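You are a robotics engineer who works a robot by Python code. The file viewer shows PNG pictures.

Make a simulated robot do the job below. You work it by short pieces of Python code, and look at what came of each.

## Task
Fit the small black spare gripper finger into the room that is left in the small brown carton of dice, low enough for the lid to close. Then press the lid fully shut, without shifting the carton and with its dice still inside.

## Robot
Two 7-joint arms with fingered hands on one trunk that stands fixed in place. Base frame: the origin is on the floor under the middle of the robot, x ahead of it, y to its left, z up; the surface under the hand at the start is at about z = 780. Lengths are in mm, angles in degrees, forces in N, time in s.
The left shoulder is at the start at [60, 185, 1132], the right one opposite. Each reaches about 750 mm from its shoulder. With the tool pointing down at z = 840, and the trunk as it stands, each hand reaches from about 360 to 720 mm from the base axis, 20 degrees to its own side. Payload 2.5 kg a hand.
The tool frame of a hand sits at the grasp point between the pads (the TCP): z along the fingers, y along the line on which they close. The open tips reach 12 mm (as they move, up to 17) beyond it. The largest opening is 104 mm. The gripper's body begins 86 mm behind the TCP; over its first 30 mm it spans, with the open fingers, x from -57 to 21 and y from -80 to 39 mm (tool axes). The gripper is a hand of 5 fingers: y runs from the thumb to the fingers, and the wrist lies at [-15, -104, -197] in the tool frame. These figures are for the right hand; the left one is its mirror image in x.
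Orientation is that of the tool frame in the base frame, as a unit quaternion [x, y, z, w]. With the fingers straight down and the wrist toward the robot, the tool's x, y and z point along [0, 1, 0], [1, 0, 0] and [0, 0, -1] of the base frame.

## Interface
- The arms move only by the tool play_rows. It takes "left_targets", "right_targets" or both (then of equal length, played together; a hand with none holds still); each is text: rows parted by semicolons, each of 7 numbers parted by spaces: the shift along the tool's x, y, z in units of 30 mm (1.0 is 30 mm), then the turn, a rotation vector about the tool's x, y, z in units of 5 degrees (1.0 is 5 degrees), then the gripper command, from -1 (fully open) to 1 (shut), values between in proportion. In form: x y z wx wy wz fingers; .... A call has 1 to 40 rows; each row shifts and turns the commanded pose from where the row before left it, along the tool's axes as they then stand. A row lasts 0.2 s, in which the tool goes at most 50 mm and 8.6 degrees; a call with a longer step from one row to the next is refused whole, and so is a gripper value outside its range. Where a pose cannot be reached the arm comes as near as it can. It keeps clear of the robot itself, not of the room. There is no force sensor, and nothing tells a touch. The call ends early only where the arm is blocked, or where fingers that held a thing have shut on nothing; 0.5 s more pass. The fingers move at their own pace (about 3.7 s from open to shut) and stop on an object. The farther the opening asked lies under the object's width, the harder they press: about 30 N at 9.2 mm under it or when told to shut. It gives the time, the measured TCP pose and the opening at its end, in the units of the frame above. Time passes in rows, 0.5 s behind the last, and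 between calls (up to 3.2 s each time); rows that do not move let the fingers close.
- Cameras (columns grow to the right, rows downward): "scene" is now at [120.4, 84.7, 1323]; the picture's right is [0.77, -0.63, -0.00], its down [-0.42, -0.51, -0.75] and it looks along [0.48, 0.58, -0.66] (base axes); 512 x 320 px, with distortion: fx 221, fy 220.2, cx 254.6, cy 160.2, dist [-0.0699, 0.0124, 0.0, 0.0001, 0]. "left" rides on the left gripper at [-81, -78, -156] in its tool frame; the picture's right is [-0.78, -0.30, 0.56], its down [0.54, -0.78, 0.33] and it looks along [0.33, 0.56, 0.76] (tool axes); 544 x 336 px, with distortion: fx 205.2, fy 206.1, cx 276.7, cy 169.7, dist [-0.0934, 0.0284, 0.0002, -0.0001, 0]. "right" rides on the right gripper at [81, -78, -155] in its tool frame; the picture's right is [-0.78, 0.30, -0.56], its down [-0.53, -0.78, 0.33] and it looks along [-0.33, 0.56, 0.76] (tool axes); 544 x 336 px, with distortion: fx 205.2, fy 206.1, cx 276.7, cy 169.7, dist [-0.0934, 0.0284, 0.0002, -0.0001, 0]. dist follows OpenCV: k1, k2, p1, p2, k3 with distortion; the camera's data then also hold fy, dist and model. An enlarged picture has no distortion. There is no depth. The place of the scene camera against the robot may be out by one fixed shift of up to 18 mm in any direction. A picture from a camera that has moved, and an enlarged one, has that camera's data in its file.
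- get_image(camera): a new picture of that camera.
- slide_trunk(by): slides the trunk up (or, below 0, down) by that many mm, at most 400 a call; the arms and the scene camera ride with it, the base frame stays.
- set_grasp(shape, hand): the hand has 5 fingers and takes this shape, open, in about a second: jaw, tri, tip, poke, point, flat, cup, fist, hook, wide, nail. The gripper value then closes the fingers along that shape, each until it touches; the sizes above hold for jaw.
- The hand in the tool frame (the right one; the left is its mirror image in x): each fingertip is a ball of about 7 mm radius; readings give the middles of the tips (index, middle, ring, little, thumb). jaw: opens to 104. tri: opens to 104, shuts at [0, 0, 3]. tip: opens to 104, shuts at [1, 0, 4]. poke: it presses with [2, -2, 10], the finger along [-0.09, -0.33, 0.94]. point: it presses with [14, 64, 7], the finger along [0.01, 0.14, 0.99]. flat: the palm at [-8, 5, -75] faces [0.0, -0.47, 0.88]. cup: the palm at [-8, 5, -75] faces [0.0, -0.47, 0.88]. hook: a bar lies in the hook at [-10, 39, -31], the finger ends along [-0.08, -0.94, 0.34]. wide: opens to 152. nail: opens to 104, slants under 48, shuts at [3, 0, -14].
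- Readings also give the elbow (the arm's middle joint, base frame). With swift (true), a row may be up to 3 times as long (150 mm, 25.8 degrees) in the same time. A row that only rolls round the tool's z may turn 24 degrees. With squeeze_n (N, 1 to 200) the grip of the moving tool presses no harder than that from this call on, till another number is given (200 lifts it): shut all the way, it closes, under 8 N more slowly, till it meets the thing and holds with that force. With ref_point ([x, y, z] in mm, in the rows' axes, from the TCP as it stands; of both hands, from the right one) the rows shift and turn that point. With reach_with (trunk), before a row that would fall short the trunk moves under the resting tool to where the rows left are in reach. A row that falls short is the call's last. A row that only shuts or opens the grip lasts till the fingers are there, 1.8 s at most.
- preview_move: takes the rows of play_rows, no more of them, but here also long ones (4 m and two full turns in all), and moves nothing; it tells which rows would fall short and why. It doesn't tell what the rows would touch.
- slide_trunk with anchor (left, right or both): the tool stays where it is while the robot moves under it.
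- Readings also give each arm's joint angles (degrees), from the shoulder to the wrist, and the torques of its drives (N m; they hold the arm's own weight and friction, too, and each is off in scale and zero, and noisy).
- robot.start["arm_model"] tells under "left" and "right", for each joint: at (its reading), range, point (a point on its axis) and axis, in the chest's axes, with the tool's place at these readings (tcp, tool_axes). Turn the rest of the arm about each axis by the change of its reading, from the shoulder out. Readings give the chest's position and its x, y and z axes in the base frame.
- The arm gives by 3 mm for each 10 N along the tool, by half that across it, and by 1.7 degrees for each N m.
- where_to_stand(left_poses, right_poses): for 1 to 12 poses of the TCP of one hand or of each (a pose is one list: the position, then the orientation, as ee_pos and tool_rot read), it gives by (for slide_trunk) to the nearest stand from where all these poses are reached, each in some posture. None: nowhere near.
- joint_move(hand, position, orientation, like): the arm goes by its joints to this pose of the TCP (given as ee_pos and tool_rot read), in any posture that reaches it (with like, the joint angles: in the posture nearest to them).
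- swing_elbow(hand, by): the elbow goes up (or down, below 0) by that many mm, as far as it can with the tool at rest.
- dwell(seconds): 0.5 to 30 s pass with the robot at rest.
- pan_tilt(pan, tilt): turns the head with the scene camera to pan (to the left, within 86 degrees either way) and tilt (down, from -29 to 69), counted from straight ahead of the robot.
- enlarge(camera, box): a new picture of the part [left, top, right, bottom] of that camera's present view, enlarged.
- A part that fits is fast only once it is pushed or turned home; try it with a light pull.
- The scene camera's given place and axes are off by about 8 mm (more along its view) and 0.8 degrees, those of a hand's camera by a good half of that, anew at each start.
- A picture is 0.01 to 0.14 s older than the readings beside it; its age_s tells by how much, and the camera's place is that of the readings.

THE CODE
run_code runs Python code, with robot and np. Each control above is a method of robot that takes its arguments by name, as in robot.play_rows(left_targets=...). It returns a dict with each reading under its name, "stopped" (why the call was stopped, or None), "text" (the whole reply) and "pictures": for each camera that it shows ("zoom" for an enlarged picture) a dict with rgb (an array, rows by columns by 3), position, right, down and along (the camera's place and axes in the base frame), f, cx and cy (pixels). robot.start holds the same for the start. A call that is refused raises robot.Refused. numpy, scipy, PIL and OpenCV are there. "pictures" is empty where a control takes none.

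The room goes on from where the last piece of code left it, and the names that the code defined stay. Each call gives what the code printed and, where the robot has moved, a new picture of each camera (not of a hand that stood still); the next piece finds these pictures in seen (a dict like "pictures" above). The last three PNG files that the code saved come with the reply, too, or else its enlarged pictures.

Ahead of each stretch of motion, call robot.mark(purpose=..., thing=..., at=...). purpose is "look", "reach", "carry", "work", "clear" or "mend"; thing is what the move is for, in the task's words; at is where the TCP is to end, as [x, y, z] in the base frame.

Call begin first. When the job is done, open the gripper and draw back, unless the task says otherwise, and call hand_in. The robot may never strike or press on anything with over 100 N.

Request:
begin()

```text
The code runs in /workdir/runs/start0.
clock: 0.0
left_ee_pos: [328.0, 390.7, 1075.0]
left_tool_rot: [0.707, 0.707, 0.0, 0.0]
left_grip_width: 103.4
left_shape: jaw
left_fingertips: [[-5.9, 58.1, 2.5], [11.0, 59.4, 3.7], [27.9, 60.0, 0.4], [43.2, 56.7, -18.6], [-0.5, -58.7, 2.6]]
left_joint angles: [-25.4, 77.1, 70.6, 117.8, 88.2, -99.5, 15.7]
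left_joint torques: [2.69, 7.11, 3.32, -0.22, -0.28, 0.57, 0.05]
left_elbow: [48.7, 450.1, 1093.0]
right_ee_pos: [440.5, 18.7, 1166.1]
right_tool_rot: [0.707, 0.707, -0.001, 0.0]
right_grip_width: 103.5
right_shape: jaw
right_fingertips: [[5.4, 57.9, 3.2], [-10.9, 59.7, 3.6], [-28.0, 58.4, -0.1], [-42.8, 57.4, -19.0], [-0.1, -59.0, 2.4]]
right_joint angles: [150.2, 10.8, -116.3, 88.7, -65.3, 70.5, -111.7]
right_joint torques: [8.53, 1.69, 1.66, -3.72, -0.65, -0.24, -0.21]
right_elbow: [202.4, -214.9, 1361.9]
trunk travel left (down, up): [-687.0, 163.0]
chest position: [3.5, 3.0, 1131.9]
chest axes: [[1.0, 0.0, -0.0025], [0.0, 1.0, -0.0021], [0.0025, 0.0021, 1.0]]
head pan, tilt: [50.7, 40.9]
at 0 s; pictures: scene, right, left
```

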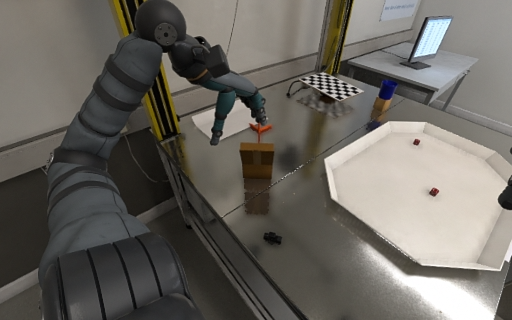

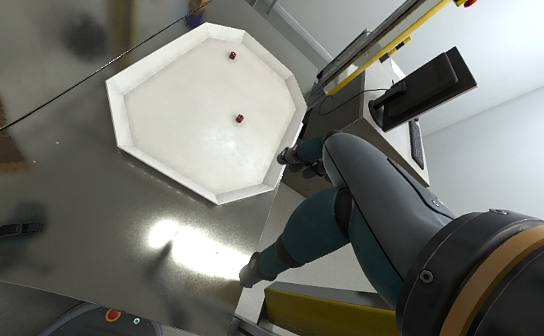

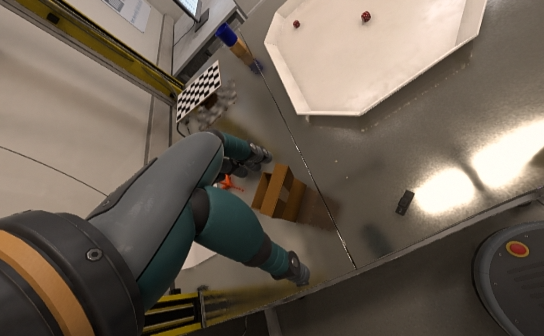

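```python
from PIL import Image
import json
print(robot.start.keys())
for k,v in robot.start['pictures'].items():
    print(k,{a:(b if a!='rgb' else b.shape) for a,b in v.items()})
print(robot.start['arm_model'])
z1=robot.enlarge(camera='scene',box=[215,125,300,195])
z2=robot.enlarge(camera='scene',box=[240,215,305,260])
z3=robot.enlarge(camera='left',box=[235,150,335,235])
print(z1['text'])
```

```text
dict_keys(['stopped', 'text', 'clock', 'left_ee_pos', 'left_tool_rot', 'left_grip_width', 'left_shape', 'left_fingertips', 'left_joint angles', 'left_joint torques', 'left_elbow', 'right_ee_pos', 'right_tool_rot', 'right_grip_width', 'right_shape', 'right_fingertips', 'right_joint angles', 'right_joint torques', 'right_elbow', 'trunk travel left (down, up)', 'chest position', 'chest axes', 'head pan, tilt', 'pictures', 'arm_model'])
scene {'position': array([ 120.4,   84.7, 1323. ]), 'right': array([ 7.739e-01, -6.333e-01, -6.000e-04]), 'down': array([-0.4169, -0.5087, -0.7533]), 'along': array([ 0.4767,  0.5833, -0.6577]), 'f': 221.0, 'cx': 254.6, 'cy': 160.2, 'fy': 220.2, 'dist': array([-0.0699,  0.0124,  0.    ,  0.0001,  0.    ]), 'model': 'radial', 'age_s': 0.014, 'rgb': (320, 512, 3)}
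right {'position': array([ 363.9,  101.6, 1321.2]), 'right': array([ 0.2966, -0.775 ,  0.558 ]), 'down': array([-0.7772, -0.5354, -0.3305]), 'along': array([ 0.5549, -0.3357, -0.7612]), 'f': 205.2, 'cx': 276.7, 'cy': 169.7, 'fy': 206.1, 'dist': array([-0.0934,  0.0284,  0.0002, -0.0001,  0.    ]), 'model': 'radial', 'age_s': 0.04, 'rgb': (336, 544, 3)}
left {'position': array([ 250.7,  311. , 1229.9]), 'right': array([-0.2961, -0.7766, -0.556 ]), 'down': array([-0.7765,  0.5347, -0.3333]), 'along': array([ 0.5562,  0.333 , -0.7614]), 'f': 205.2, 'cx': 276.7, 'cy': 169.7, 'fy': 206.1, 'dist': array([-0.0934,  0.0284,  0.0002, -0.0001,  0.    ]), 'model': 'radial', 'age_s': 0.031, 'rgb': (336, 544, 3)}
{'left': {'at': [-25.39, 77.13, 70.63, 117.79, 88.17, -99.45, 15.7], 'range': [[-66.0, 170.0], [-23.0, 147.0], [-147.0, 147.0], [2.0, 144.0], [-164.0, 164.0], [-115.0, 115.0], [-172.0, 172.0]], 'point': [[57.1, 122.4, 0.4], [57.1, 182.6, 0.5], [49.4, 261.6, -15.7], [45.3, 450.1, -39.5], [103.7, 447.3, 20.8], [217.6, 400.5, 142.9], [250.8, 400.6, 99.1]], 'axis': [[0.0, -1.0, -0.0021], [0.9045, 0.0009, -0.4265], [0.095, -0.9753, 0.1994], [0.7154, -0.0724, -0.695], [-0.6567, 0.2701, -0.7041], [-0.2157, -0.9619, -0.1678], [-0.6049, -0.0033, 0.7963]], 'slides': [False, False, False, False, False, False, False], 'tcp': [322.8, 386.3, -54.0], 'tool_axes': [[0.0002, 1.0, 0.0042], [1.0, -0.0002, 0.0039], [0.0039, 0.0042, -1.0]]}, 'right': {'at': [150.18, 10.79, -116.34, 88.67, -65.34, 70.48, -111.7], 'range': [[-66.0, 170.0], [-23.0, 147.0], [-147.0, 147.0], [2.0, 144.0], [-164.0, 164.0], [-115.0, 115.0], [-172.0, 172.0]], 'point': [[57.1, -127.2, -0.2], [57.1, -187.4, -0.3], [96.5, -202.7, 68.8], [197.8, -220.8, 228.6], [246.5, -153.5, 241.4], [329.7, -1.6, 232.4], [363.0, -1.5, 188.6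]], 'axis': [[0.0, -1.0, -0.0021], [0.8688, 0.001, -0.4951], [0.4863, -0.189, 0.8531], [-0.7375, 0.4348, 0.5168], [0.4798, 0.8758, -0.0523], [-0.7397, 0.3717, -0.5609], [0.605, 0.0025, -0.7962]], 'slides': [False, False, False, False, False, False, False], 'tcp': [434.9, 14.0, 35.6], 'tool_axes': [[0.0002, 1.0, 0.0033], [1.0, -0.0002, 0.004], [0.004, 0.0033, -1.0]]}}
4.54 times; it has an f, cx and cy of its own
at 0 s; pictures: 002_zoom.png, 003_zoom.png, 004_zoom.png
```

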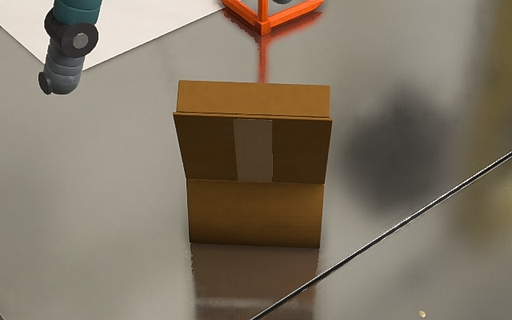

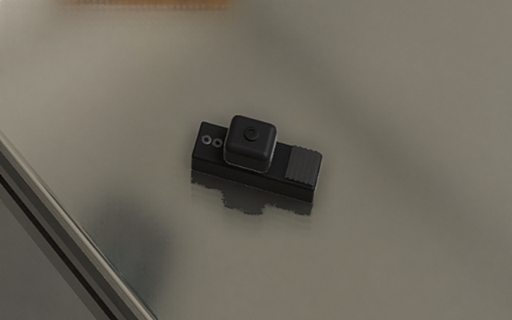

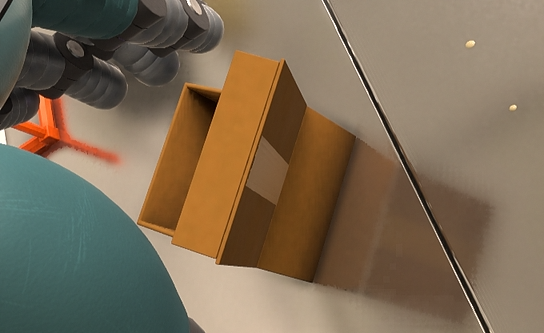

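```python
import cv2
from scipy.spatial.transform import Rotation as Rot
def ray(p,u,v):
    x=(u-p['cx'])/p['f']; y=(v-p['cy'])/p.get('fy',p['f'])
    if p.get('dist') is not None:
        K=np.array([[p['f'],0,p['cx']],[0,p.get('fy',p['f']),p['cy']],[0,0,1.]])
        x,y=cv2.undistortPointsIter(np.array([[[u,v]]],float),K,np.array(p['dist'],float),None,None,(3,100,1e-9))[0,0]
    d=x*np.array(p['right'])+y*np.array(p['down'])+np.array(p['along'])
    return np.array(p['position'],float),d/np.linalg.norm(d)
def onz(p,u,v,z):
    o,d=ray(p,u,v); return o+d*(z-o[2])/d[2]
def proj(p,X):
    X=np.atleast_2d(np.array(X,float))-p['position']
    c=np.stack([X@p['right'],X@p['down'],X@p['along']],1)
    x=c[:,0]/c[:,2]; y=c[:,1]/c[:,2]
    if p.get('dist') is not None:
        k1,k2,p1,p2,k3=p['dist']; r2=x*x+y*y
        s=1+k1*r2+k2*r2*r2+k3*r2**3
        x,y=x*s+2*p1*x*y+p2*(r2+2*x*x), y*s+p1*(r2+2*y*y)+2*p2*x*y
    return np.stack([p['cx']+p['f']*x,p['cy']+p.get('fy',p['f'])*y],1)
def tri(*obs):
    A=np.zeros((3,3));b=np.zeros(3);R=[]
    for p,u,v in obs:
        o,d=ray(p,u,v);M=np.eye(3)-np.outer(d,d);A+=M;b+=M@o;R.append((M,o))
    X=np.linalg.solve(A,b)
    return X,[round(float(np.linalg.norm(M@(X-o))),2) for M,o in R]
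def zoom(cam,box):
    return robot.enlarge(camera=cam,box=box)['pictures']['zoom']
def save(p,name,s=2,gamma=1.0):
    a=p['rgb'] if isinstance(p,dict) else p
    a=(255*(a/255.)**gamma).astype(np.uint8)
    Image.fromarray(a).resize((int(a.shape[1]*s),int(a.shape[0]*s)),Image.BICUBIC).save(name)
np.set_printoptions(precision=2,suppress=True)
S0=robot.start['pictures']
cs=zoom('scene',[217,135,297,185])
cl=zoom('left',[235,160,330,225])
fl=zoom('left',[365,177,445,227])
fs=z2['pictures']['zoom']
save(cs,'a.png');save(cl,'b.png');save(fl,'c.png',gamma=0.7)
for p in (cs,cl,fl,fs): print({a:(b if a!='rgb' else b.shape) for a,b in p.items()})
```

```text
{'position': array([ 120.4,   84.7, 1323. ]), 'right': array([ 0.77, -0.63, -0.  ]), 'down': array([-0.42, -0.51, -0.75]), 'along': array([ 0.48,  0.58, -0.66]), 'f': 1405.2, 'cx': 240.5, 'cy': 161.3, 'age_s': 0.014, 'rgb': (320, 512, 3)}
{'position': array([ 250.7,  311. , 1229.9]), 'right': array([-0.3 , -0.78, -0.56]), 'down': array([-0.78,  0.53, -0.33]), 'along': array([ 0.56,  0.33, -0.76]), 'f': 1042.9, 'cx': 241.7, 'cy': 49.3, 'age_s': 0.031, 'rgb': (333, 544, 3)}
{'position': array([ 250.7,  311. , 1229.9]), 'right': array([-0.3 , -0.78, -0.56]), 'down': array([-0.78,  0.53, -0.33]), 'along': array([ 0.56,  0.33, -0.76]), 'f': 1253.9, 'cx': -549.0, 'cy': -41.4, 'age_s': 0.031, 'rgb': (333, 544, 3)}
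{'position': array([ 120.4,   84.7, 1323. ]), 'right': array([ 0.77, -0.63, -0.  ]), 'down': array([-0.42, -0.51, -0.75]), 'along': array([ 0.48,  0.58, -0.66]), 'f': 1512.7, 'cx': 131.1, 'cy': -378.3, 'age_s': 0.014, 'rgb': (320, 512, 3)}
at 0 s; pictures: a.png, b.png, c.png
```

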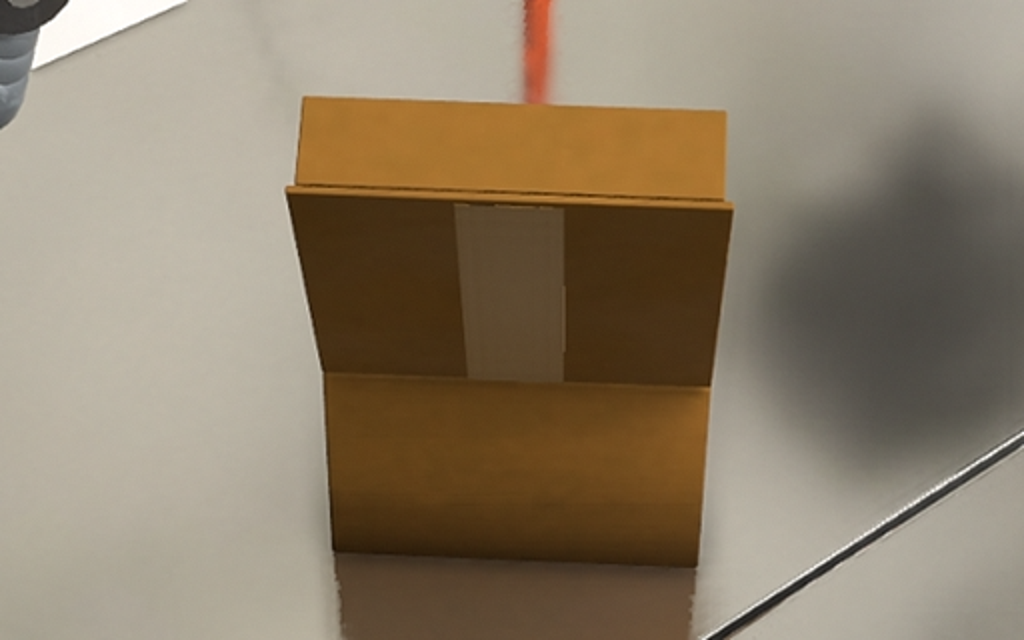

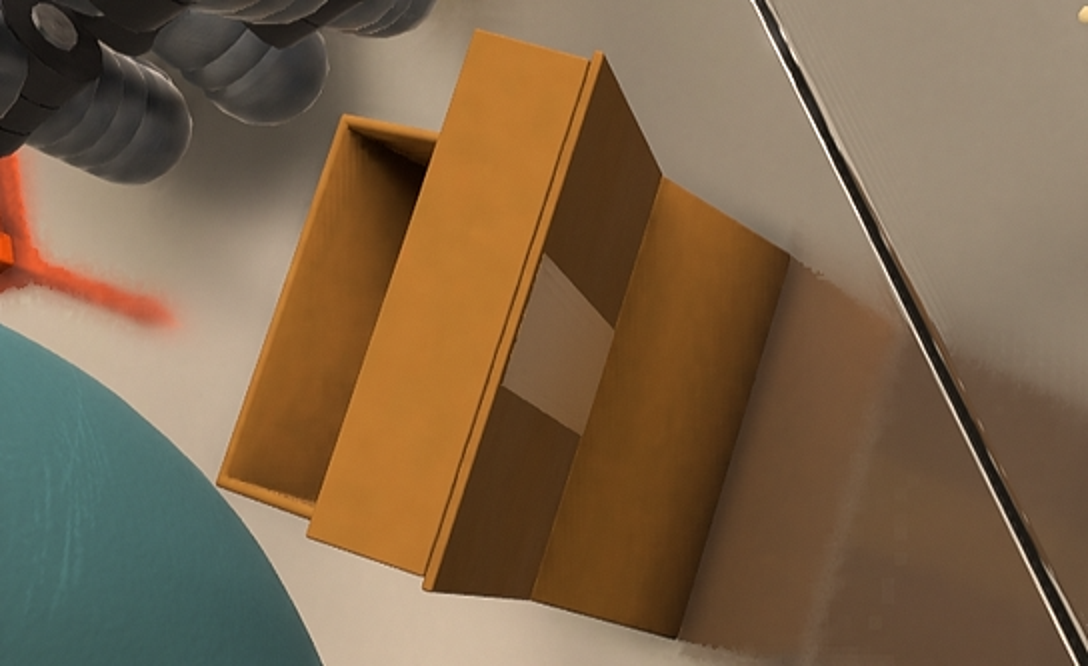

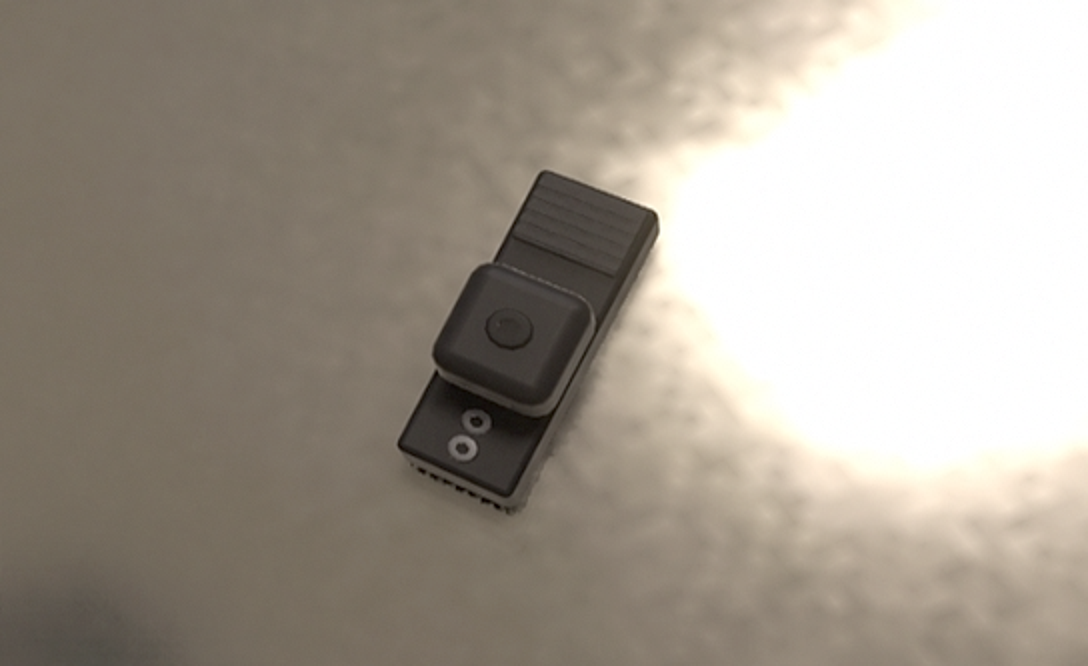

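```python
pairs={'lidL':((288,189),(428,590)),'lidR':((733,205),(601,51)),'flapL':((303,97),(307,537)),'flapR':((726,111),(477,30)),
'hL':((323,372),(532,599)),'hR':((711,387),(662,176)),'bL':((333,550),(678,638)),'bR':((698,566),(790,255))}
P={}
for k,(a,b) in pairs.items():
    X,e=tri((cs,a[0]/2,a[1]/2),(cl,b[0]/2,b[1]/2));P[k]=X;print(k,X,e)
for k in('bL','bR'):
    a,b=pairs[k];print(k,onz(cs,a[0]/2,a[1]/2,780),onz(cl,b[0]/2,b[1]/2,780))
zt=(P['hL'][2]+P['hR'][2])/2
print(onz(cl,109,241.5,zt),onz(cl,172,57.5,zt))
print('knob',tri((fs,252.5,133),(fl,254.5,164)))
fr=zoom('right',[0,200,70,250])
cr=zoom('right',[0,90,100,190])
save(fs,'a.png',gamma=.6);save(fr,'b.png',gamma=.6);save(cr,'c.png',gamma=.7)
```

```text
lidL [379.01 468.66 957.  ] [2.43, 2.43]
lidR [450.64 408.56 952.42] [2.58, 2.58]
flapL [393.27 481.75 966.59] [2.33, 2.33]
flapR [462.84 424.7  961.61] [2.78, 2.78]
hL [405.1  496.19 871.23] [2.16, 2.16]
hR [477.01 437.62 864.89] [2.94, 2.94]
bL [405.56 496.26 810.09] [2.06, 2.06]
bR [476.73 437.34 803.69] [2.81, 2.81]
bL [424.32 519.55 780.  ] [414.64 510.48 780.  ]
bR [496.19 452.97 780.  ] [486.22 445.19 780.  ]
[467.57 566.16 868.06] [534.39 504.7  868.06]
knob (array([336.01, 283.13, 823.11]), [2.49, 2.49])
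at 0 s; pictures: a.png, b.png, c.png
```

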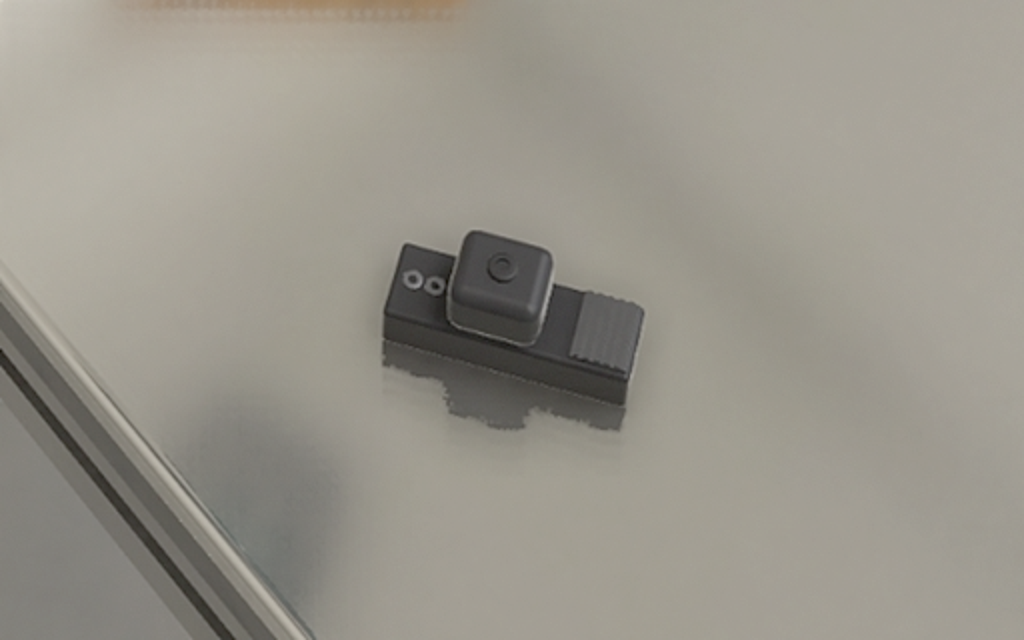

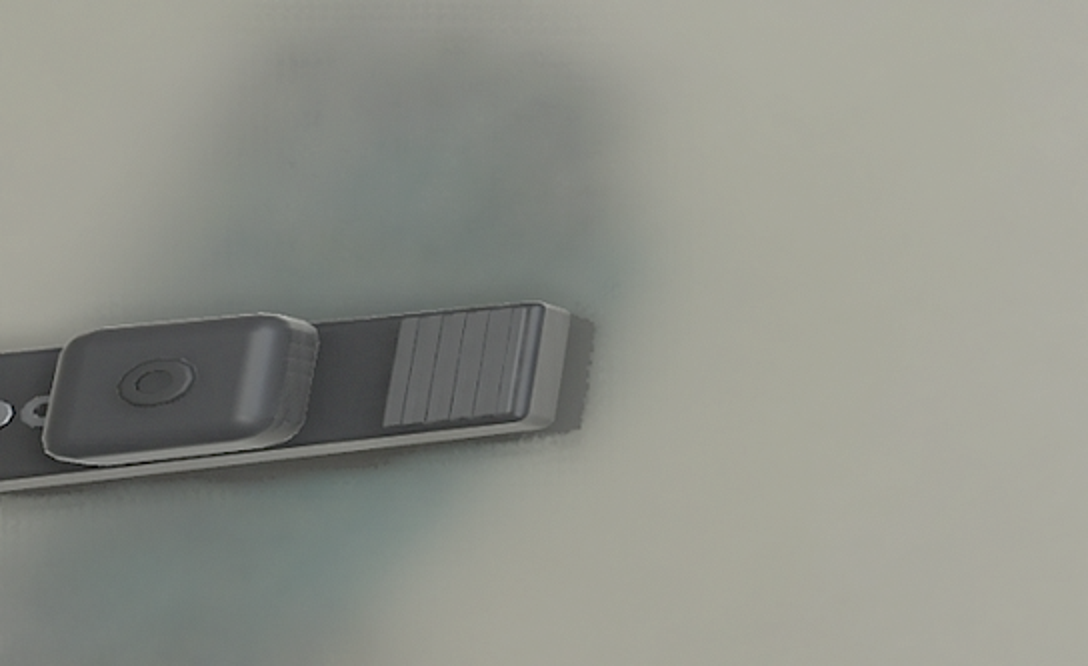

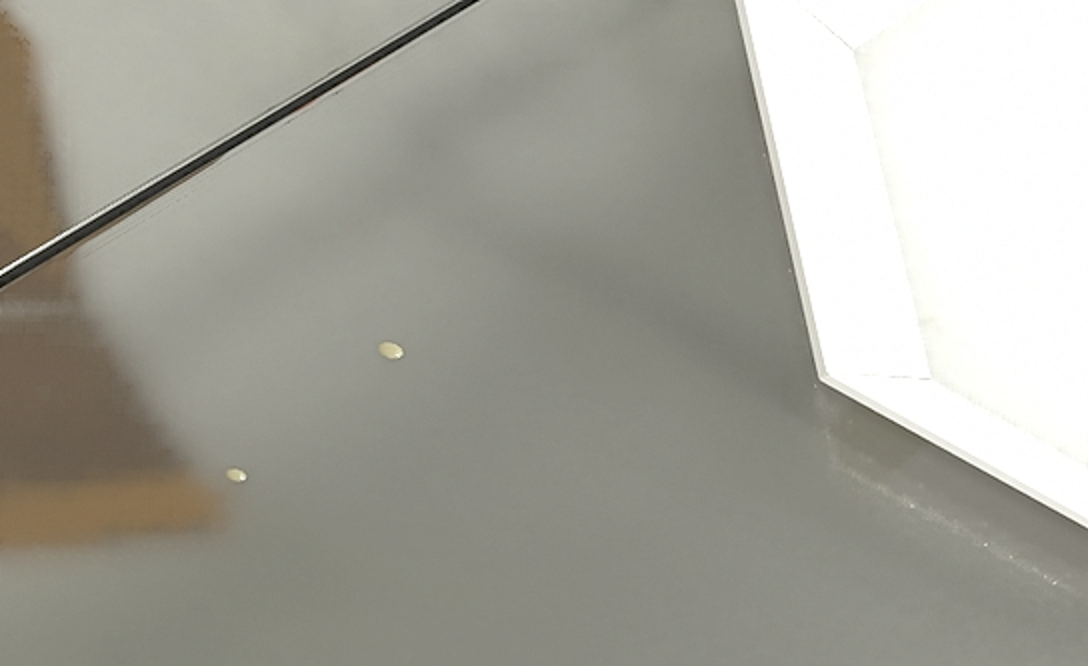

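```python
def tile(cam,pic,X,half=22):
    u,v=proj(pic,X)[0]
    return zoom(cam,[int(u-half*1.6),int(v-half),int(u+half*1.6),int(v+half)])
L={'c1':onz(cr,390.5/2,350/2,781),'c2':onz(cr,236.5/2,475/2,781),
   'd1':tri((S0['scene'],434,192),(S0['right'],239,118),(S0['left'],366,16))[0],
   'd2':tri((S0['scene'],416,142),(S0['right'],232,55),(S0['left'],296,24))[0],
   't1':tri((S0['scene'],330,197),(S0['right'],117,148),(S0['left'],360,116))[0],
   't2':tri((S0['scene'],324,158),(S0['right'],106,81),(S0['left'],297,114))[0]}
print(L)
T={}
rows=[]
for k,X in L.items():
    r=[]
    for cam in('scene','left','right'):
        try:
            p=tile(cam,S0[cam],X)
        except Exception as e:
            print(k,cam,e);r.append(np.zeros((320,320,3),np.uint8));continue
        u,v=proj(p,X)[0];u0,v0=int(u)-80,int(v)-80
        T[k,cam]=(p,u0,v0)
        r.append(np.array(Image.fromarray(p['rgb']).crop((u0,v0,u0+160,v0+160)).resize((320,320),Image.BICUBIC)))
    rows.append(np.hstack(r))
Image.fromarray(np.vstack(rows[:3])).save('a.png');Image.fromarray(np.vstack(rows[3:])).save('b.png')
```

```text
{'c1': array([491.98, 355.06, 781.  ]), 'c2': array([441.49, 352.93, 781.  ]), 'd1': array([812.68,  65.32, 821.  ]), 'd2': array([1041.86,  209.  ,  820.74]), 't1': array([527.2 , 252.17, 842.49]), 't2': array([648.11, 367.32, 842.48])}
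d1 left -6 is not a number from 0 to 336
at 0 s; pictures: a.png, b.png
```

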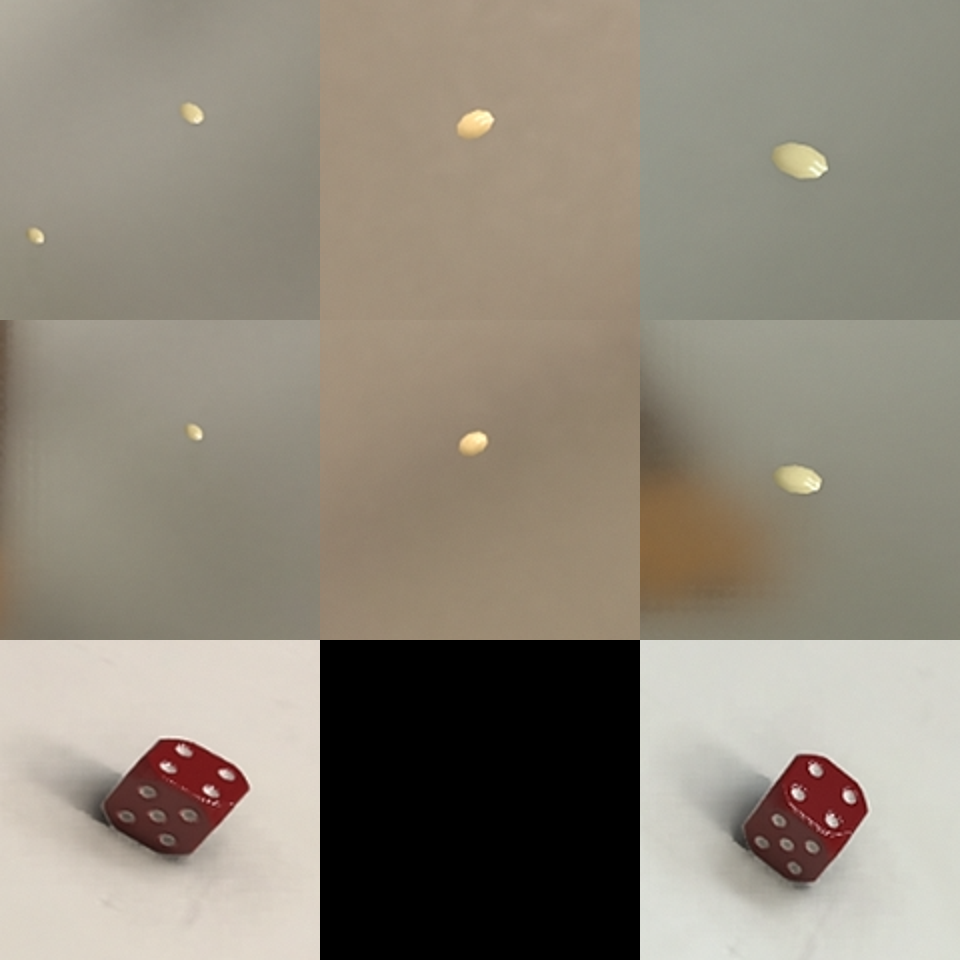

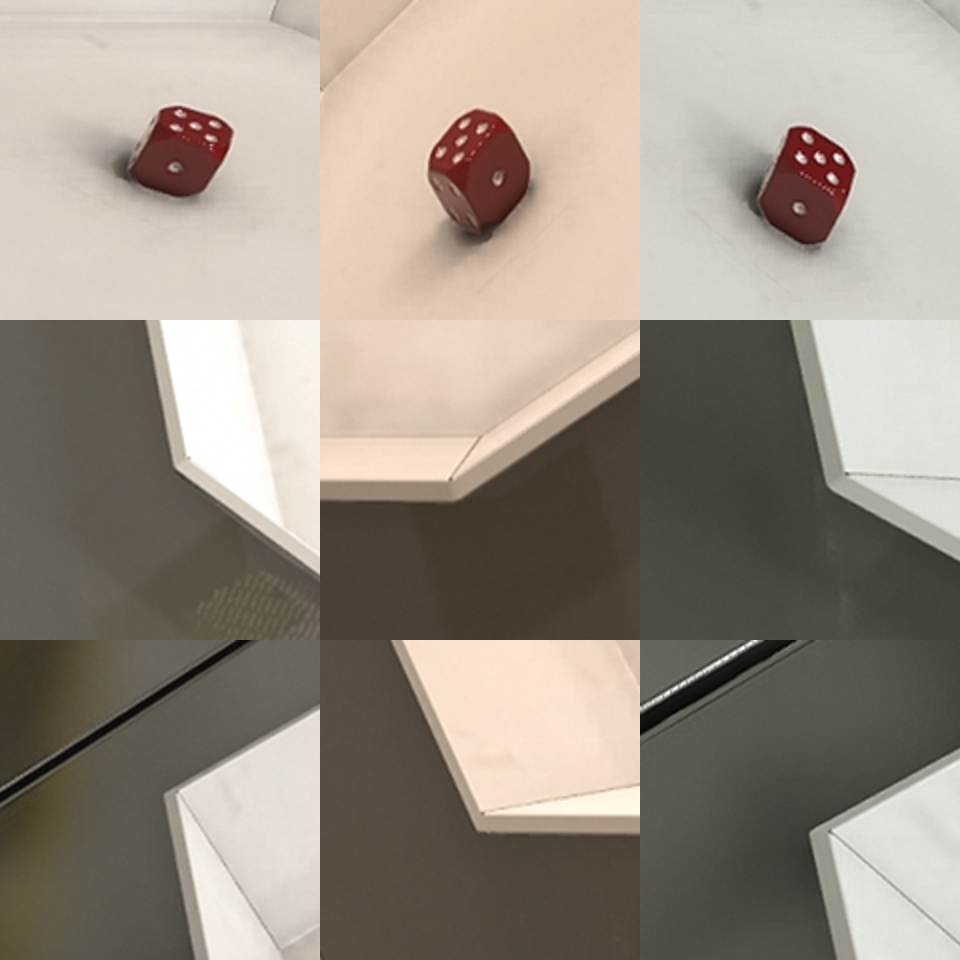

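```python
from scipy.optimize import least_squares
OBS=[]  # name, cam, pic, u, v, sigma
def add(name,cam,p,u,v,s=1.0): OBS.append((name,cam,{k:p[k] for k in p if k!='rgb'},u,v,s))
def addT(k,cam,U,V,name=None,T_=None):
    p,u0,v0=(T_ or T)[k,cam]; add(name or k,cam,p,u0+(U%320+.5)/2-.5,v0+(V%320+.5)/2-.5)
addT('c1','scene',192,113);addT('c1','left',475.5,124);addT('c1','right',800,160.5)
addT('c2','scene',195,432);addT('c2','left',473,443);addT('c2','right',798,479.5)
addT('d1','scene',157,815);addT('d1','right',787,844)
addT('d2','scene',175,167);addT('d2','left',499,178);addT('d2','right',799,208.5)
addT('t1','scene',188,459);addT('t1','left',450,480);addT('t1','right',846,474)
addT('t2','scene',178,791);addT('t2','left',482,813);addT('t2','right',831,832)
add('knob','scene',fs,251.3,133);add('knob','left',fl,254.3,163.5);add('knob','right',fr,77.5,190.5)
for k,(a,b) in pairs.items():
    add(k,'scene',cs,a[0]/2,a[1]/2,1.5);add(k,'left',cl,b[0]/2,b[1]/2,1.5)
CAMS=['scene','left','right']
def corr(p,c):
    R=np.stack([p['right'],p['down'],p['along']],1)
    U,_,Vt=np.linalg.svd(R);R=U@Vt
    q=dict(p);q['position']=np.array(p['position'])+R@c[:3]
    R2=R@Rot.from_rotvec(np.radians(c[3:6])).as_matrix()
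    q['right'],q['down'],q['along']=R2.T
    return q
SIG={'scene':[8,8,10,.5,.5,.5],'left':[2.5,2.5,3.5,.3,.3,.3],'right':[2.5,2.5,3.5,.3,.3,.3]}
KNOWN={}
def BA(extra=None,verbose=True):
    names=sorted({o[0] for o in OBS})
    X0=[]
    for n in names:
        ob=[(o[2],o[3],o[4]) for o in OBS if o[0]==n]
        X0.append(KNOWN[n][0] if n in KNOWN else tri(*ob)[0] if len(ob)>1 else onz(*ob[0],800))
    def un(x): return {c:x[6*i:6*i+6] for i,c in enumerate(CAMS)},dict(zip(names,x[18:].reshape(-1,3)))
    def res(x):
        C,X=un(x);r=[]
        for n,cam,p,u,v,s in OBS: r+=list((proj(corr(p,C[cam]),X[n])[0]-[u,v])/s)
        for c in CAMS:r+=list(C[c]/SIG[c])
        for n in KNOWN:
            if n in X: r+=list((X[n]-KNOWN[n][0])/KNOWN[n][1])
        if extra:r+=list(extra(X))
        return np.array(r)
    s=least_squares(res,np.r_[np.zeros(18),np.ravel(X0)])
    C,X=un(s.x);sd=np.sqrt(np.diag(np.linalg.pinv(s.jac.T@s.jac)));Cs,Xs=un(sd)
    if verbose:
        print('cost',s.cost,len(s.fun)-len(s.x))
        for c in C:print(c,C[c],Cs[c])
        for n in X:print(n,X[n],Xs[n])
        for i,o in enumerate(OBS):
            if np.abs(s.fun[2*i:2*i+2]).max()>2:print('res',o[0],o[1],s.fun[2*i:2*i+2])
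    return C,X
def ex(X): return [(X['c1'][2]-X['c2'][2])/.4,(X['bL'][2]-X['bR'][2])/.3,(X['hL'][2]-X['hR'][2])/.3,(X['c1'][2]-1-X['bL'][2])/.7,
   *((X['hL']-X['bL'])[:2]/.7),*((X['hR']-X['bR'])[:2]/.7)]
C,X=BA(ex)
C2,X2=BA(lambda X:ex(X)+[(X['bL'][2]-780)/3])
```

```text
cost 2.8136630307014445 35
scene [-3.72 -0.19 -1.77 -0.55 -0.02 -0.03] [2.5  3.33 3.56 0.27 0.2  0.2 ]
left [ 0.57 -0.15  0.03 -0.13 -0.02  0.08] [2.1  2.31 2.54 0.21 0.23 0.2 ]
right [-0.05 -0.54 -0.11  0.16  0.12  0.11] [2.39 2.03 2.54 0.21 0.22 0.2 ]
bL [410.68 507.47 787.73] [3.44 5.59 8.43]
bR [481.06 442.91 787.73] [4.23 4.65 8.44]
c1 [492.93 352.38 788.6 ] [4.28 3.47 8.4 ]
c2 [443.12 350.48 788.57] [3.66 3.42 8.39]
d1 [818.15  62.05 805.49] [9.85 3.74 9.16]
d2 [1053.03  205.91  805.61] [15.28  3.46 10.05]
flapL [397.56 491.38 952.77] [3.54 5.43 6.44]
flapR [464.24 427.82 954.2 ] [4.15 4.24 6.11]
hL [410.55 507.49 851.63] [3.43 5.57 7.48]
hR [481.02 442.89 851.63] [4.23 4.62 7.48]
knob [335.03 283.73 812.66] [2.64 2.67 7.76]
lidL [382.28 477.24 943.54] [3.25 5.07 6.42]
lidR [451.91 411.44 944.82] [3.9  3.97 6.16]
t1 [538.71 253.85 829.14] [4.74 2.59 7.7 ]
t2 [657.51 370.27 829.  ] [6.66 3.84 8.02]
cost 3.1842132849848306 36
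scene [-4.37  0.9  -3.44 -0.6  -0.01 -0.02] [2.39 3.09 3.   0.26 0.2  0.2 ]
left [ 0.54  0.88  1.17 -0.17 -0.04  0.09] [2.1  1.98 2.17 0.21 0.23 0.2 ]
right [ 0.77 -0.7   0.73  0.15  0.16  0.11] [2.19 2.02 2.35 0.21 0.21 0.2 ]
bL [412.35 511.27 780.86] [2.86 3.46 2.83]
bR [483.62 445.88 780.86] [3.04 3.15 2.84]
c1 [495.6  354.2  781.78] [2.97 2.77 2.89]
c2 [445.18 352.29 781.77] [2.8  2.73 2.9 ]
d1 [825.1   60.16 798.69] [5.74 3.06 4.75]
d2 [1064.12  205.96  798.01] [8.46 3.5  4.95]
flapL [398.99 494.74 948.27] [3.15 3.81 3.82]
flapR [466.39 430.39 949.77] [3.33 3.04 3.34]
hL [412.23 511.28 845.6 ] [2.84 3.45 2.68]
hR [483.59 445.86 845.6 ] [3.04 3.12 2.68]
knob [335.72 284.67 806.43] [2.53 2.45 2.85]
lidL [383.5  480.41 938.99] [2.94 3.53 3.67]
lidR [453.91 413.81 940.3 ] [3.16 2.89 3.27]
t1 [541.88 254.46 822.95] [3.01 2.51 2.81]
t2 [662.3  372.34 822.58] [3.72 3.01 3.01]
at 0 s; pictures: none, as the robot has not moved
```

```python
C=C2
clc=corr(cl,C['left']);flc=corr(fl,C['left']);fsc=corr(fs,C['scene'])
print('far',onz(clc,109,241.5,845.6),onz(clc,172,57.5,845.6))
for a,b in [((404,243),(397,447)),((384,311),(511,497)),((631,377),(659,212)),((646,307),(541,169))]:
    print(tri((fsc,a[0]/2,a[1]/2),(flc,b[0]/2,b[1]/2)),onz(flc,b[0]/2,b[1]/2,793))
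print(onz(fsc,384/2,336/2,781),onz(fsc,626/2,404/2,781))
from scipy.spatial.transform import Slerp
from scipy.interpolate import CubicSpline,PchipInterpolator
def Rdown(psi):
    a=np.radians(psi);y=np.array([np.cos(a),np.sin(a),0]);z=np.array([0,0,-1.]);return Rot.from_matrix(np.stack([np.cross(y,z),y,z],1))
def gv(w,full=104): return float(np.clip(1-2*w/full,-1,1))
def rows_from(p0,R0,poses):
    out=[]
    for p,R,g in poses:
        d=R0.inv().apply(np.array(p)-p0)/30; w=np.degrees((R0.inv()*R).as_rotvec())/5
        out.append(' '.join('%.4f'%v for v in [*d,*w,g]));p0=np.array(p);R0=R
    return '; '.join(out)
def path(way,step=35,ang=6.5,ease=True):
    # way: list of (p,R,g); smooth through them
    ps=np.array([w[0] for w in way],float);Rs=Rot.concatenate([w[1] for w in way]);gs=[w[2] for w in way]
    c=[max(np.linalg.norm(ps[i+1]-ps[i])/step,np.degrees((Rs[i].inv()*Rs[i+1]).magnitude())/ang,1e-3) for i in range(len(way)-1)]
    s=np.r_[0,np.cumsum(c)];f=PchipInterpolator(s,ps);sl=Slerp(s,Rs)
    n=int(np.ceil(s[-1]+(1.2 if ease else 0)));w=np.ones(n)
    if ease and n>=3: w[0]=.5;w[-1]=.35
    t=np.minimum(np.cumsum(w)/w.sum()*s[-1],s[-1])
    return [(f(x),sl(x),float(np.interp(x,s,gs))) for x in t]
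ST=robot.start
def cur(h='left'): return np.array(ST[h+'_ee_pos'],float),Rot.from_quat(ST[h+'_tool_rot'])
p0,R0=cur()
ps=path([(p0,R0,-1),([475,490,1030],Rdown(-10),-1)])
print(robot.preview_move(left_targets=rows_from(p0,R0,ps))['text'])
```

```text
far [478.85 582.48 845.6 ] [549.34 517.31 845.6 ]
(array([330.52, 306.04, 791.61]), [0.19, 0.19]) [330.09 306.14 793.  ]
(array([317.6 , 297.22, 793.16]), [0.25, 0.25]) [317.41 297.32 793.  ]
(array([343.96, 258.13, 793.6 ]), [0.56, 0.56]) [343.57 258.31 793.  ]
(array([356.96, 266.86, 791.95]), [0.34, 0.34]) [356.39 267.11 793.  ]
[319.08 298.07 781.  ] [345.42 258.78 781.  ]
every row is in reach
left fingertips at the last pose, as now bent (base frame): [[530.0, 473.0, 1028.0], [534.0, 490.0, 1027.0], [538.0, 506.0, 1031.0], [538.0, 521.0, 1050.0], [416.0, 499.0, 1029.0]]
at 0 s; pictures: scene
```

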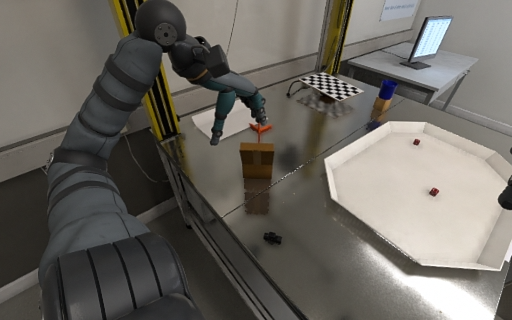

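```python
robot.mark(purpose='look',thing='room left in the carton of dice',at=[490,510,1030])
ST=robot.set_grasp(shape='tip',hand='left')
print(ST['text'])
H0=dict(ST)
h0s=zoom('scene',[150,30,300,155]);h0l=robot.get_image(camera='left')['pictures']['left']
p0,R0=cur()
ps=path([(p0,R0,-1),([490,510,1030],Rdown(-10),-1)])
ST=robot.play_rows(left_targets=rows_from(p0,R0,ps))
print(ST['text'])
H1=dict(ST)
save(h0s,'a.png',gamma=.7)
```

```text
clock: 0.9
left_ee_pos: [327.9, 390.3, 1075.4]
left_tool_rot: [0.707, 0.707, 0.0, 0.0]
left_grip_width: 103.3
left_shape: tip
left_fingertips: [[-1.6, 57.8, 2.6], [9.5, -2.8, -43.2], [24.7, -8.1, -48.9], [36.8, -8.0, -56.1], [-0.5, -58.7, 2.6]]
left_joint angles: [-25.4, 77.2, 70.6, 117.8, 88.3, -99.5, 15.8]
left_joint torques: [2.83, 7.22, 3.35, -0.04, -0.27, 0.63, -0.01]
left_elbow: [48.7, 450.1, 1093.0]
right_ee_pos: [440.5, 18.3, 1165.7]
right_tool_rot: [0.707, 0.707, -0.001, 0.001]
right_grip_width: 103.5
right_shape: jaw
right_fingertips: [[5.4, 57.9, 3.2], [-10.9, 59.7, 3.6], [-28.0, 58.4, -0.1], [-42.8, 57.4, -19.0], [-0.1, -59.0, 2.4]]
right_joint angles: [150.1, 10.8, -116.4, 88.7, -65.3, 70.5, -111.8]
right_joint torques: [8.24, 1.64, 1.83, -3.7, -0.63, -0.24, -0.22]
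right_elbow: [202.4, -214.9, 1361.9]
trunk travel left (down, up): [-687.0, 163.0]
chest position: [3.4, 3.0, 1131.9]
chest axes: [[1.0, 0.0, -0.0025], [0.0, 1.0, -0.0021], [0.0025, 0.0021, 1.0]]
head pan, tilt: [50.7, 40.9]
clock: 3.7
left_ee_pos: [487.5, 508.9, 1029.1]
left_tool_rot: [0.765, 0.644, 0.001, -0.001]
left_grip_width: 103.9
left_shape: tip
left_fingertips: [[-0.8, 58.0, 2.3], [8.9, -3.3, -47.0], [24.9, -7.5, -55.2], [36.5, -7.9, -61.9], [0.1, -59.6, 1.7]]
left_joint angles: [-50.4, 111.4, 50.8, 52.0, 121.0, -65.2, -33.7]
left_joint torques: [6.18, 6.2, 3.81, -1.13, 0.39, 0.48, -0.03]
left_elbow: [155.8, 430.5, 1192.8]
right_ee_pos: [440.4, 18.8, 1166.1]
right_tool_rot: [0.707, 0.707, -0.001, 0.001]
right_grip_width: 103.5
right_shape: jaw
right_fingertips: [[5.4, 57.9, 3.2], [-10.9, 59.7, 3.6], [-28.0, 58.4, -0.1], [-42.8, 57.4, -19.0], [-0.1, -59.0, 2.4]]
right_joint angles: [150.3, 10.9, -116.3, 88.8, -65.3, 70.6, -111.7]
right_joint torques: [8.18, 1.4, 1.62, -3.93, -0.67, -0.23, -0.19]
right_elbow: [202.4, -214.9, 1361.9]
left joints allow a turn about the tool's z of: [10.0, -120.0]
trunk travel left (down, up): [-687.0, 163.0]
chest position: [3.9, 3.6, 1132.5]
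chest axes: [[1.0, 0.0, -0.0032], [0.0, 1.0, -0.0024], [0.0032, 0.0024, 1.0]]
head pan, tilt: [50.7, 40.9]
at 4 s; pictures: scene, left, a.png
```

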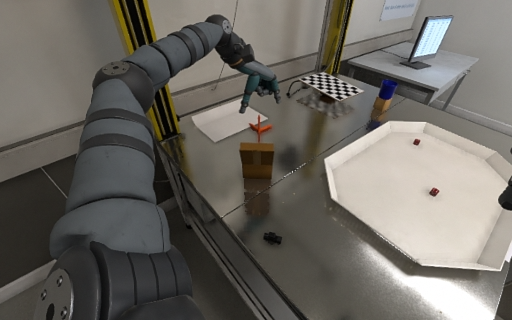

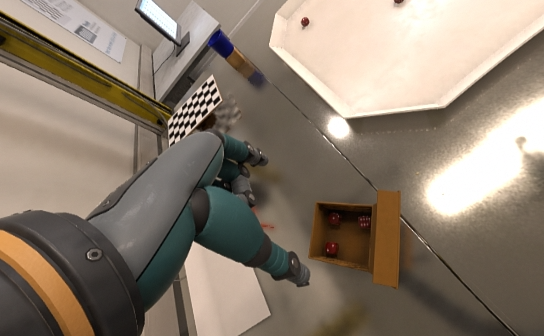

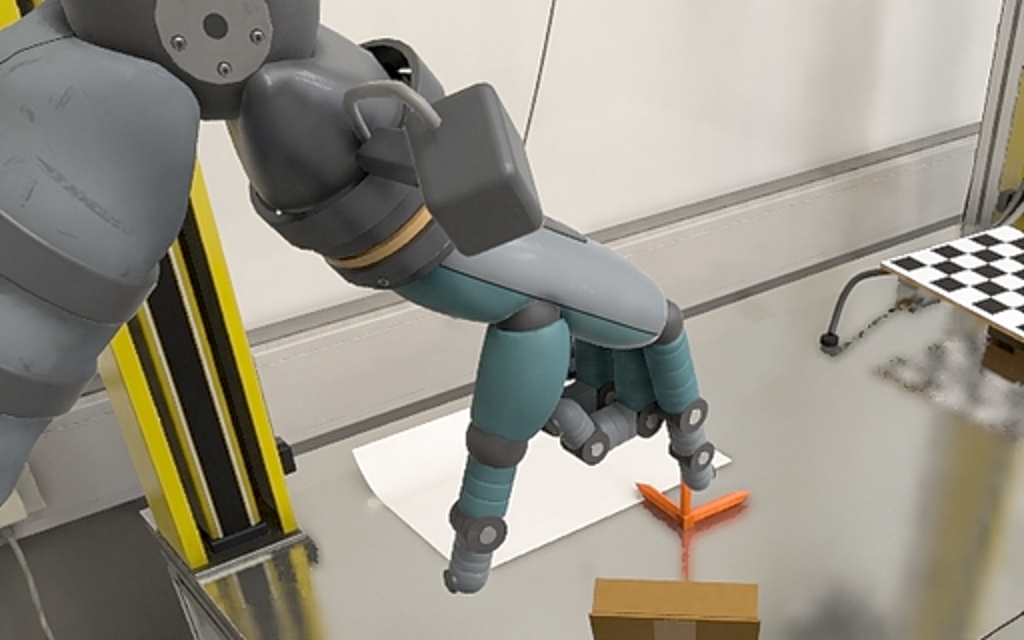

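```python
S1=dict(seen)
cl1=zoom('left',[290,180,420,295])
cl1b=zoom('left',[305,198,385,275])
h1s=zoom('scene',[205,30,305,120])
save(cl1,'a.png',gamma=.7);save(cl1b,'b.png',gamma=.6);save(h1s,'c.png',gamma=.7)
```

```text
at 4 s; pictures: a.png, b.png, c.png
```

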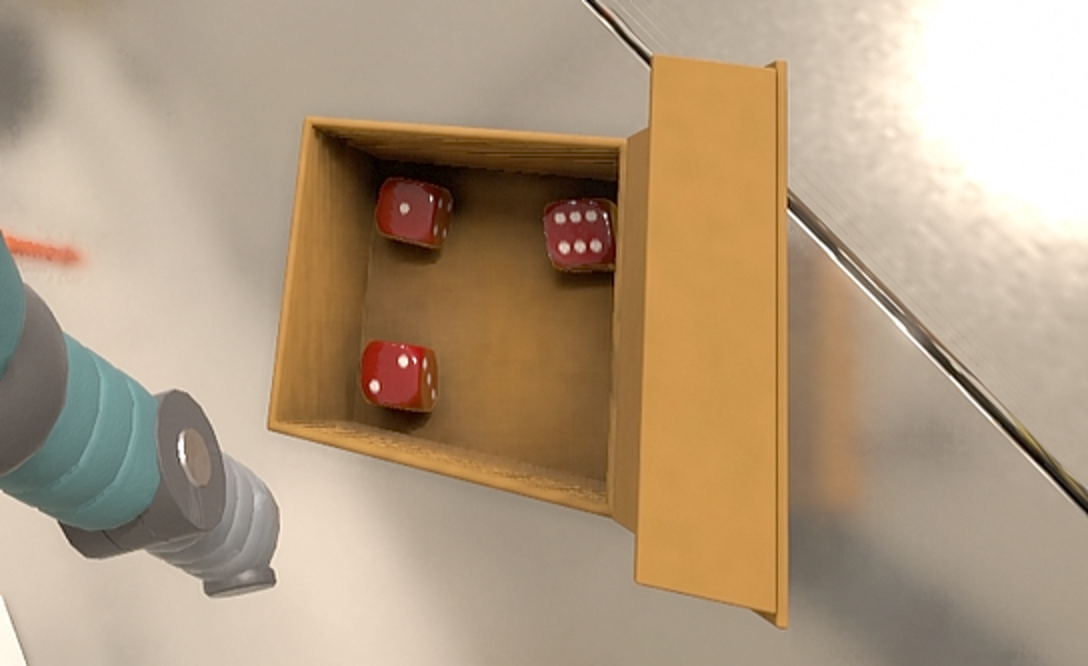

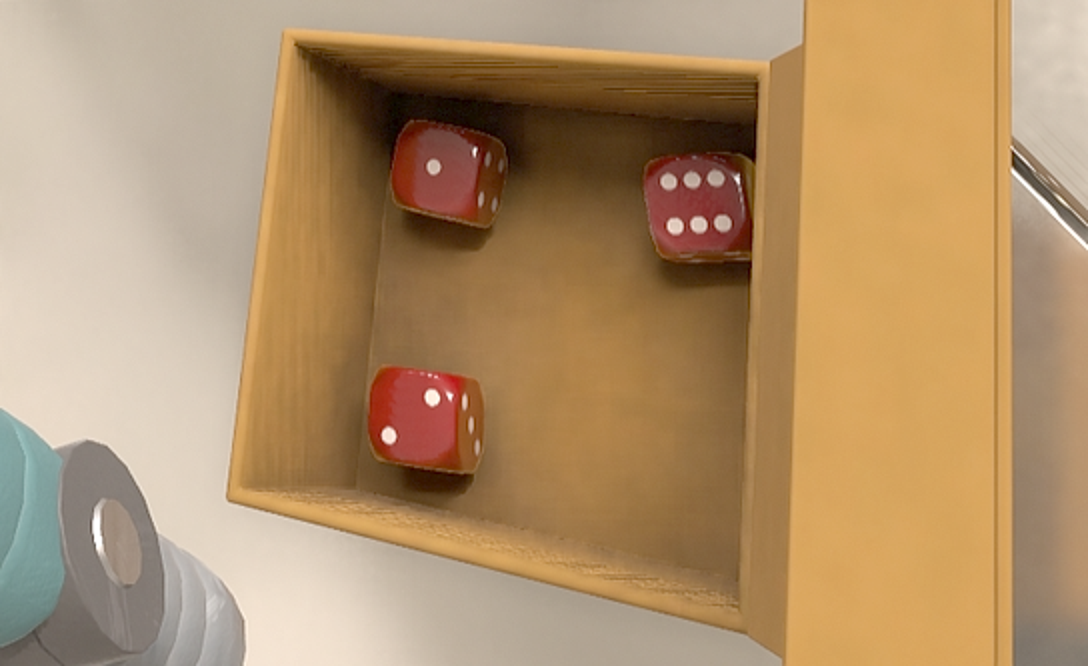

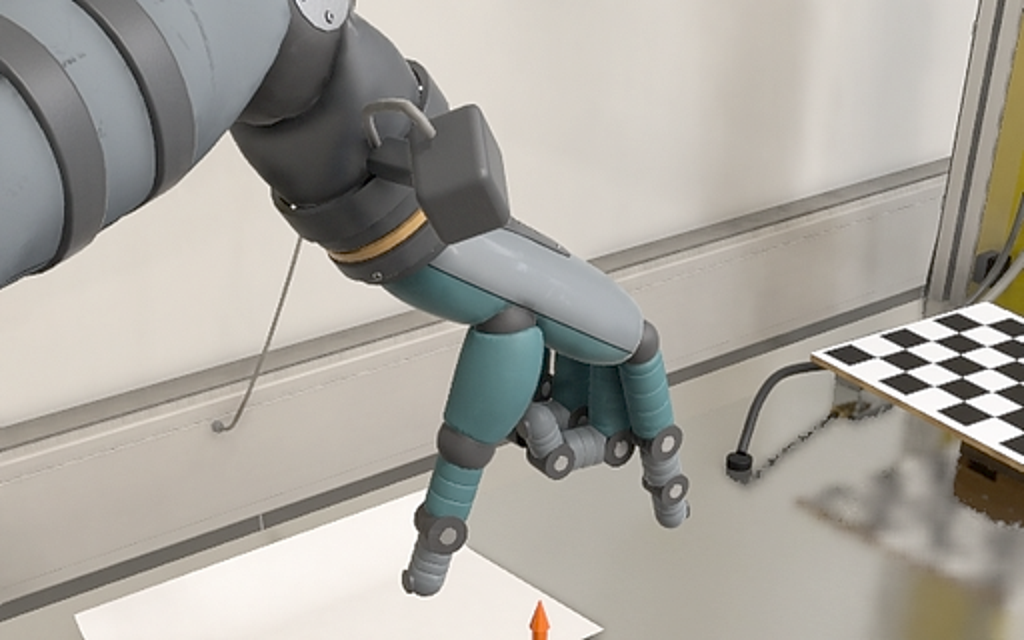

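```python
def tile(cam,pic,X,half=22):
    u,v=proj(pic,X)[0];H,W=pic['rgb'].shape[:2]
    if not(0<u<W and 0<v<H): raise ValueError('out')
    return zoom(cam,[max(0,int(u-half*1.6)),max(0,int(v-half)),min(W,int(u+half*1.6)),min(H,int(v+half))])
def tiles(cam,pic,pts,fn):
    TT={};r=[]
    for k,Xk in pts.items():
        try:p=tile(cam,corr(pic,C[cam]),Xk)
        except Exception as e:
            print(k,e);continue
        u,v=proj(corr(p,C[cam]),Xk)[0];u0,v0=int(u)-80,int(v)-80
        TT[k,cam]=(p,u0,v0)
        a=np.array(Image.fromarray(p['rgb']).crop((u0,v0,u0+160,v0+160)).resize((320,320),Image.BICUBIC))
        cv2.putText(a,k,(5,20),0,.7,(0,255,0),2);r.append(a)
    while len(r)%3:r.append(np.zeros((320,320,3),np.uint8))
    Image.fromarray(np.vstack([np.hstack(r[i:i+3]) for i in range(0,len(r),3)])).save(fn)
    return TT
T1=tiles('left',S1['left'],{k:X2[k] for k in('c1','c2','d2','t1','t2','knob')},'a.png')
save(h0l,'b.png',gamma=.7)
h1l=zoom('left',[170,110,340,300]);save(h1l,'c.png',gamma=.7)
```

```text
knob out
at 4 s; pictures: a.png, b.png, c.png
```

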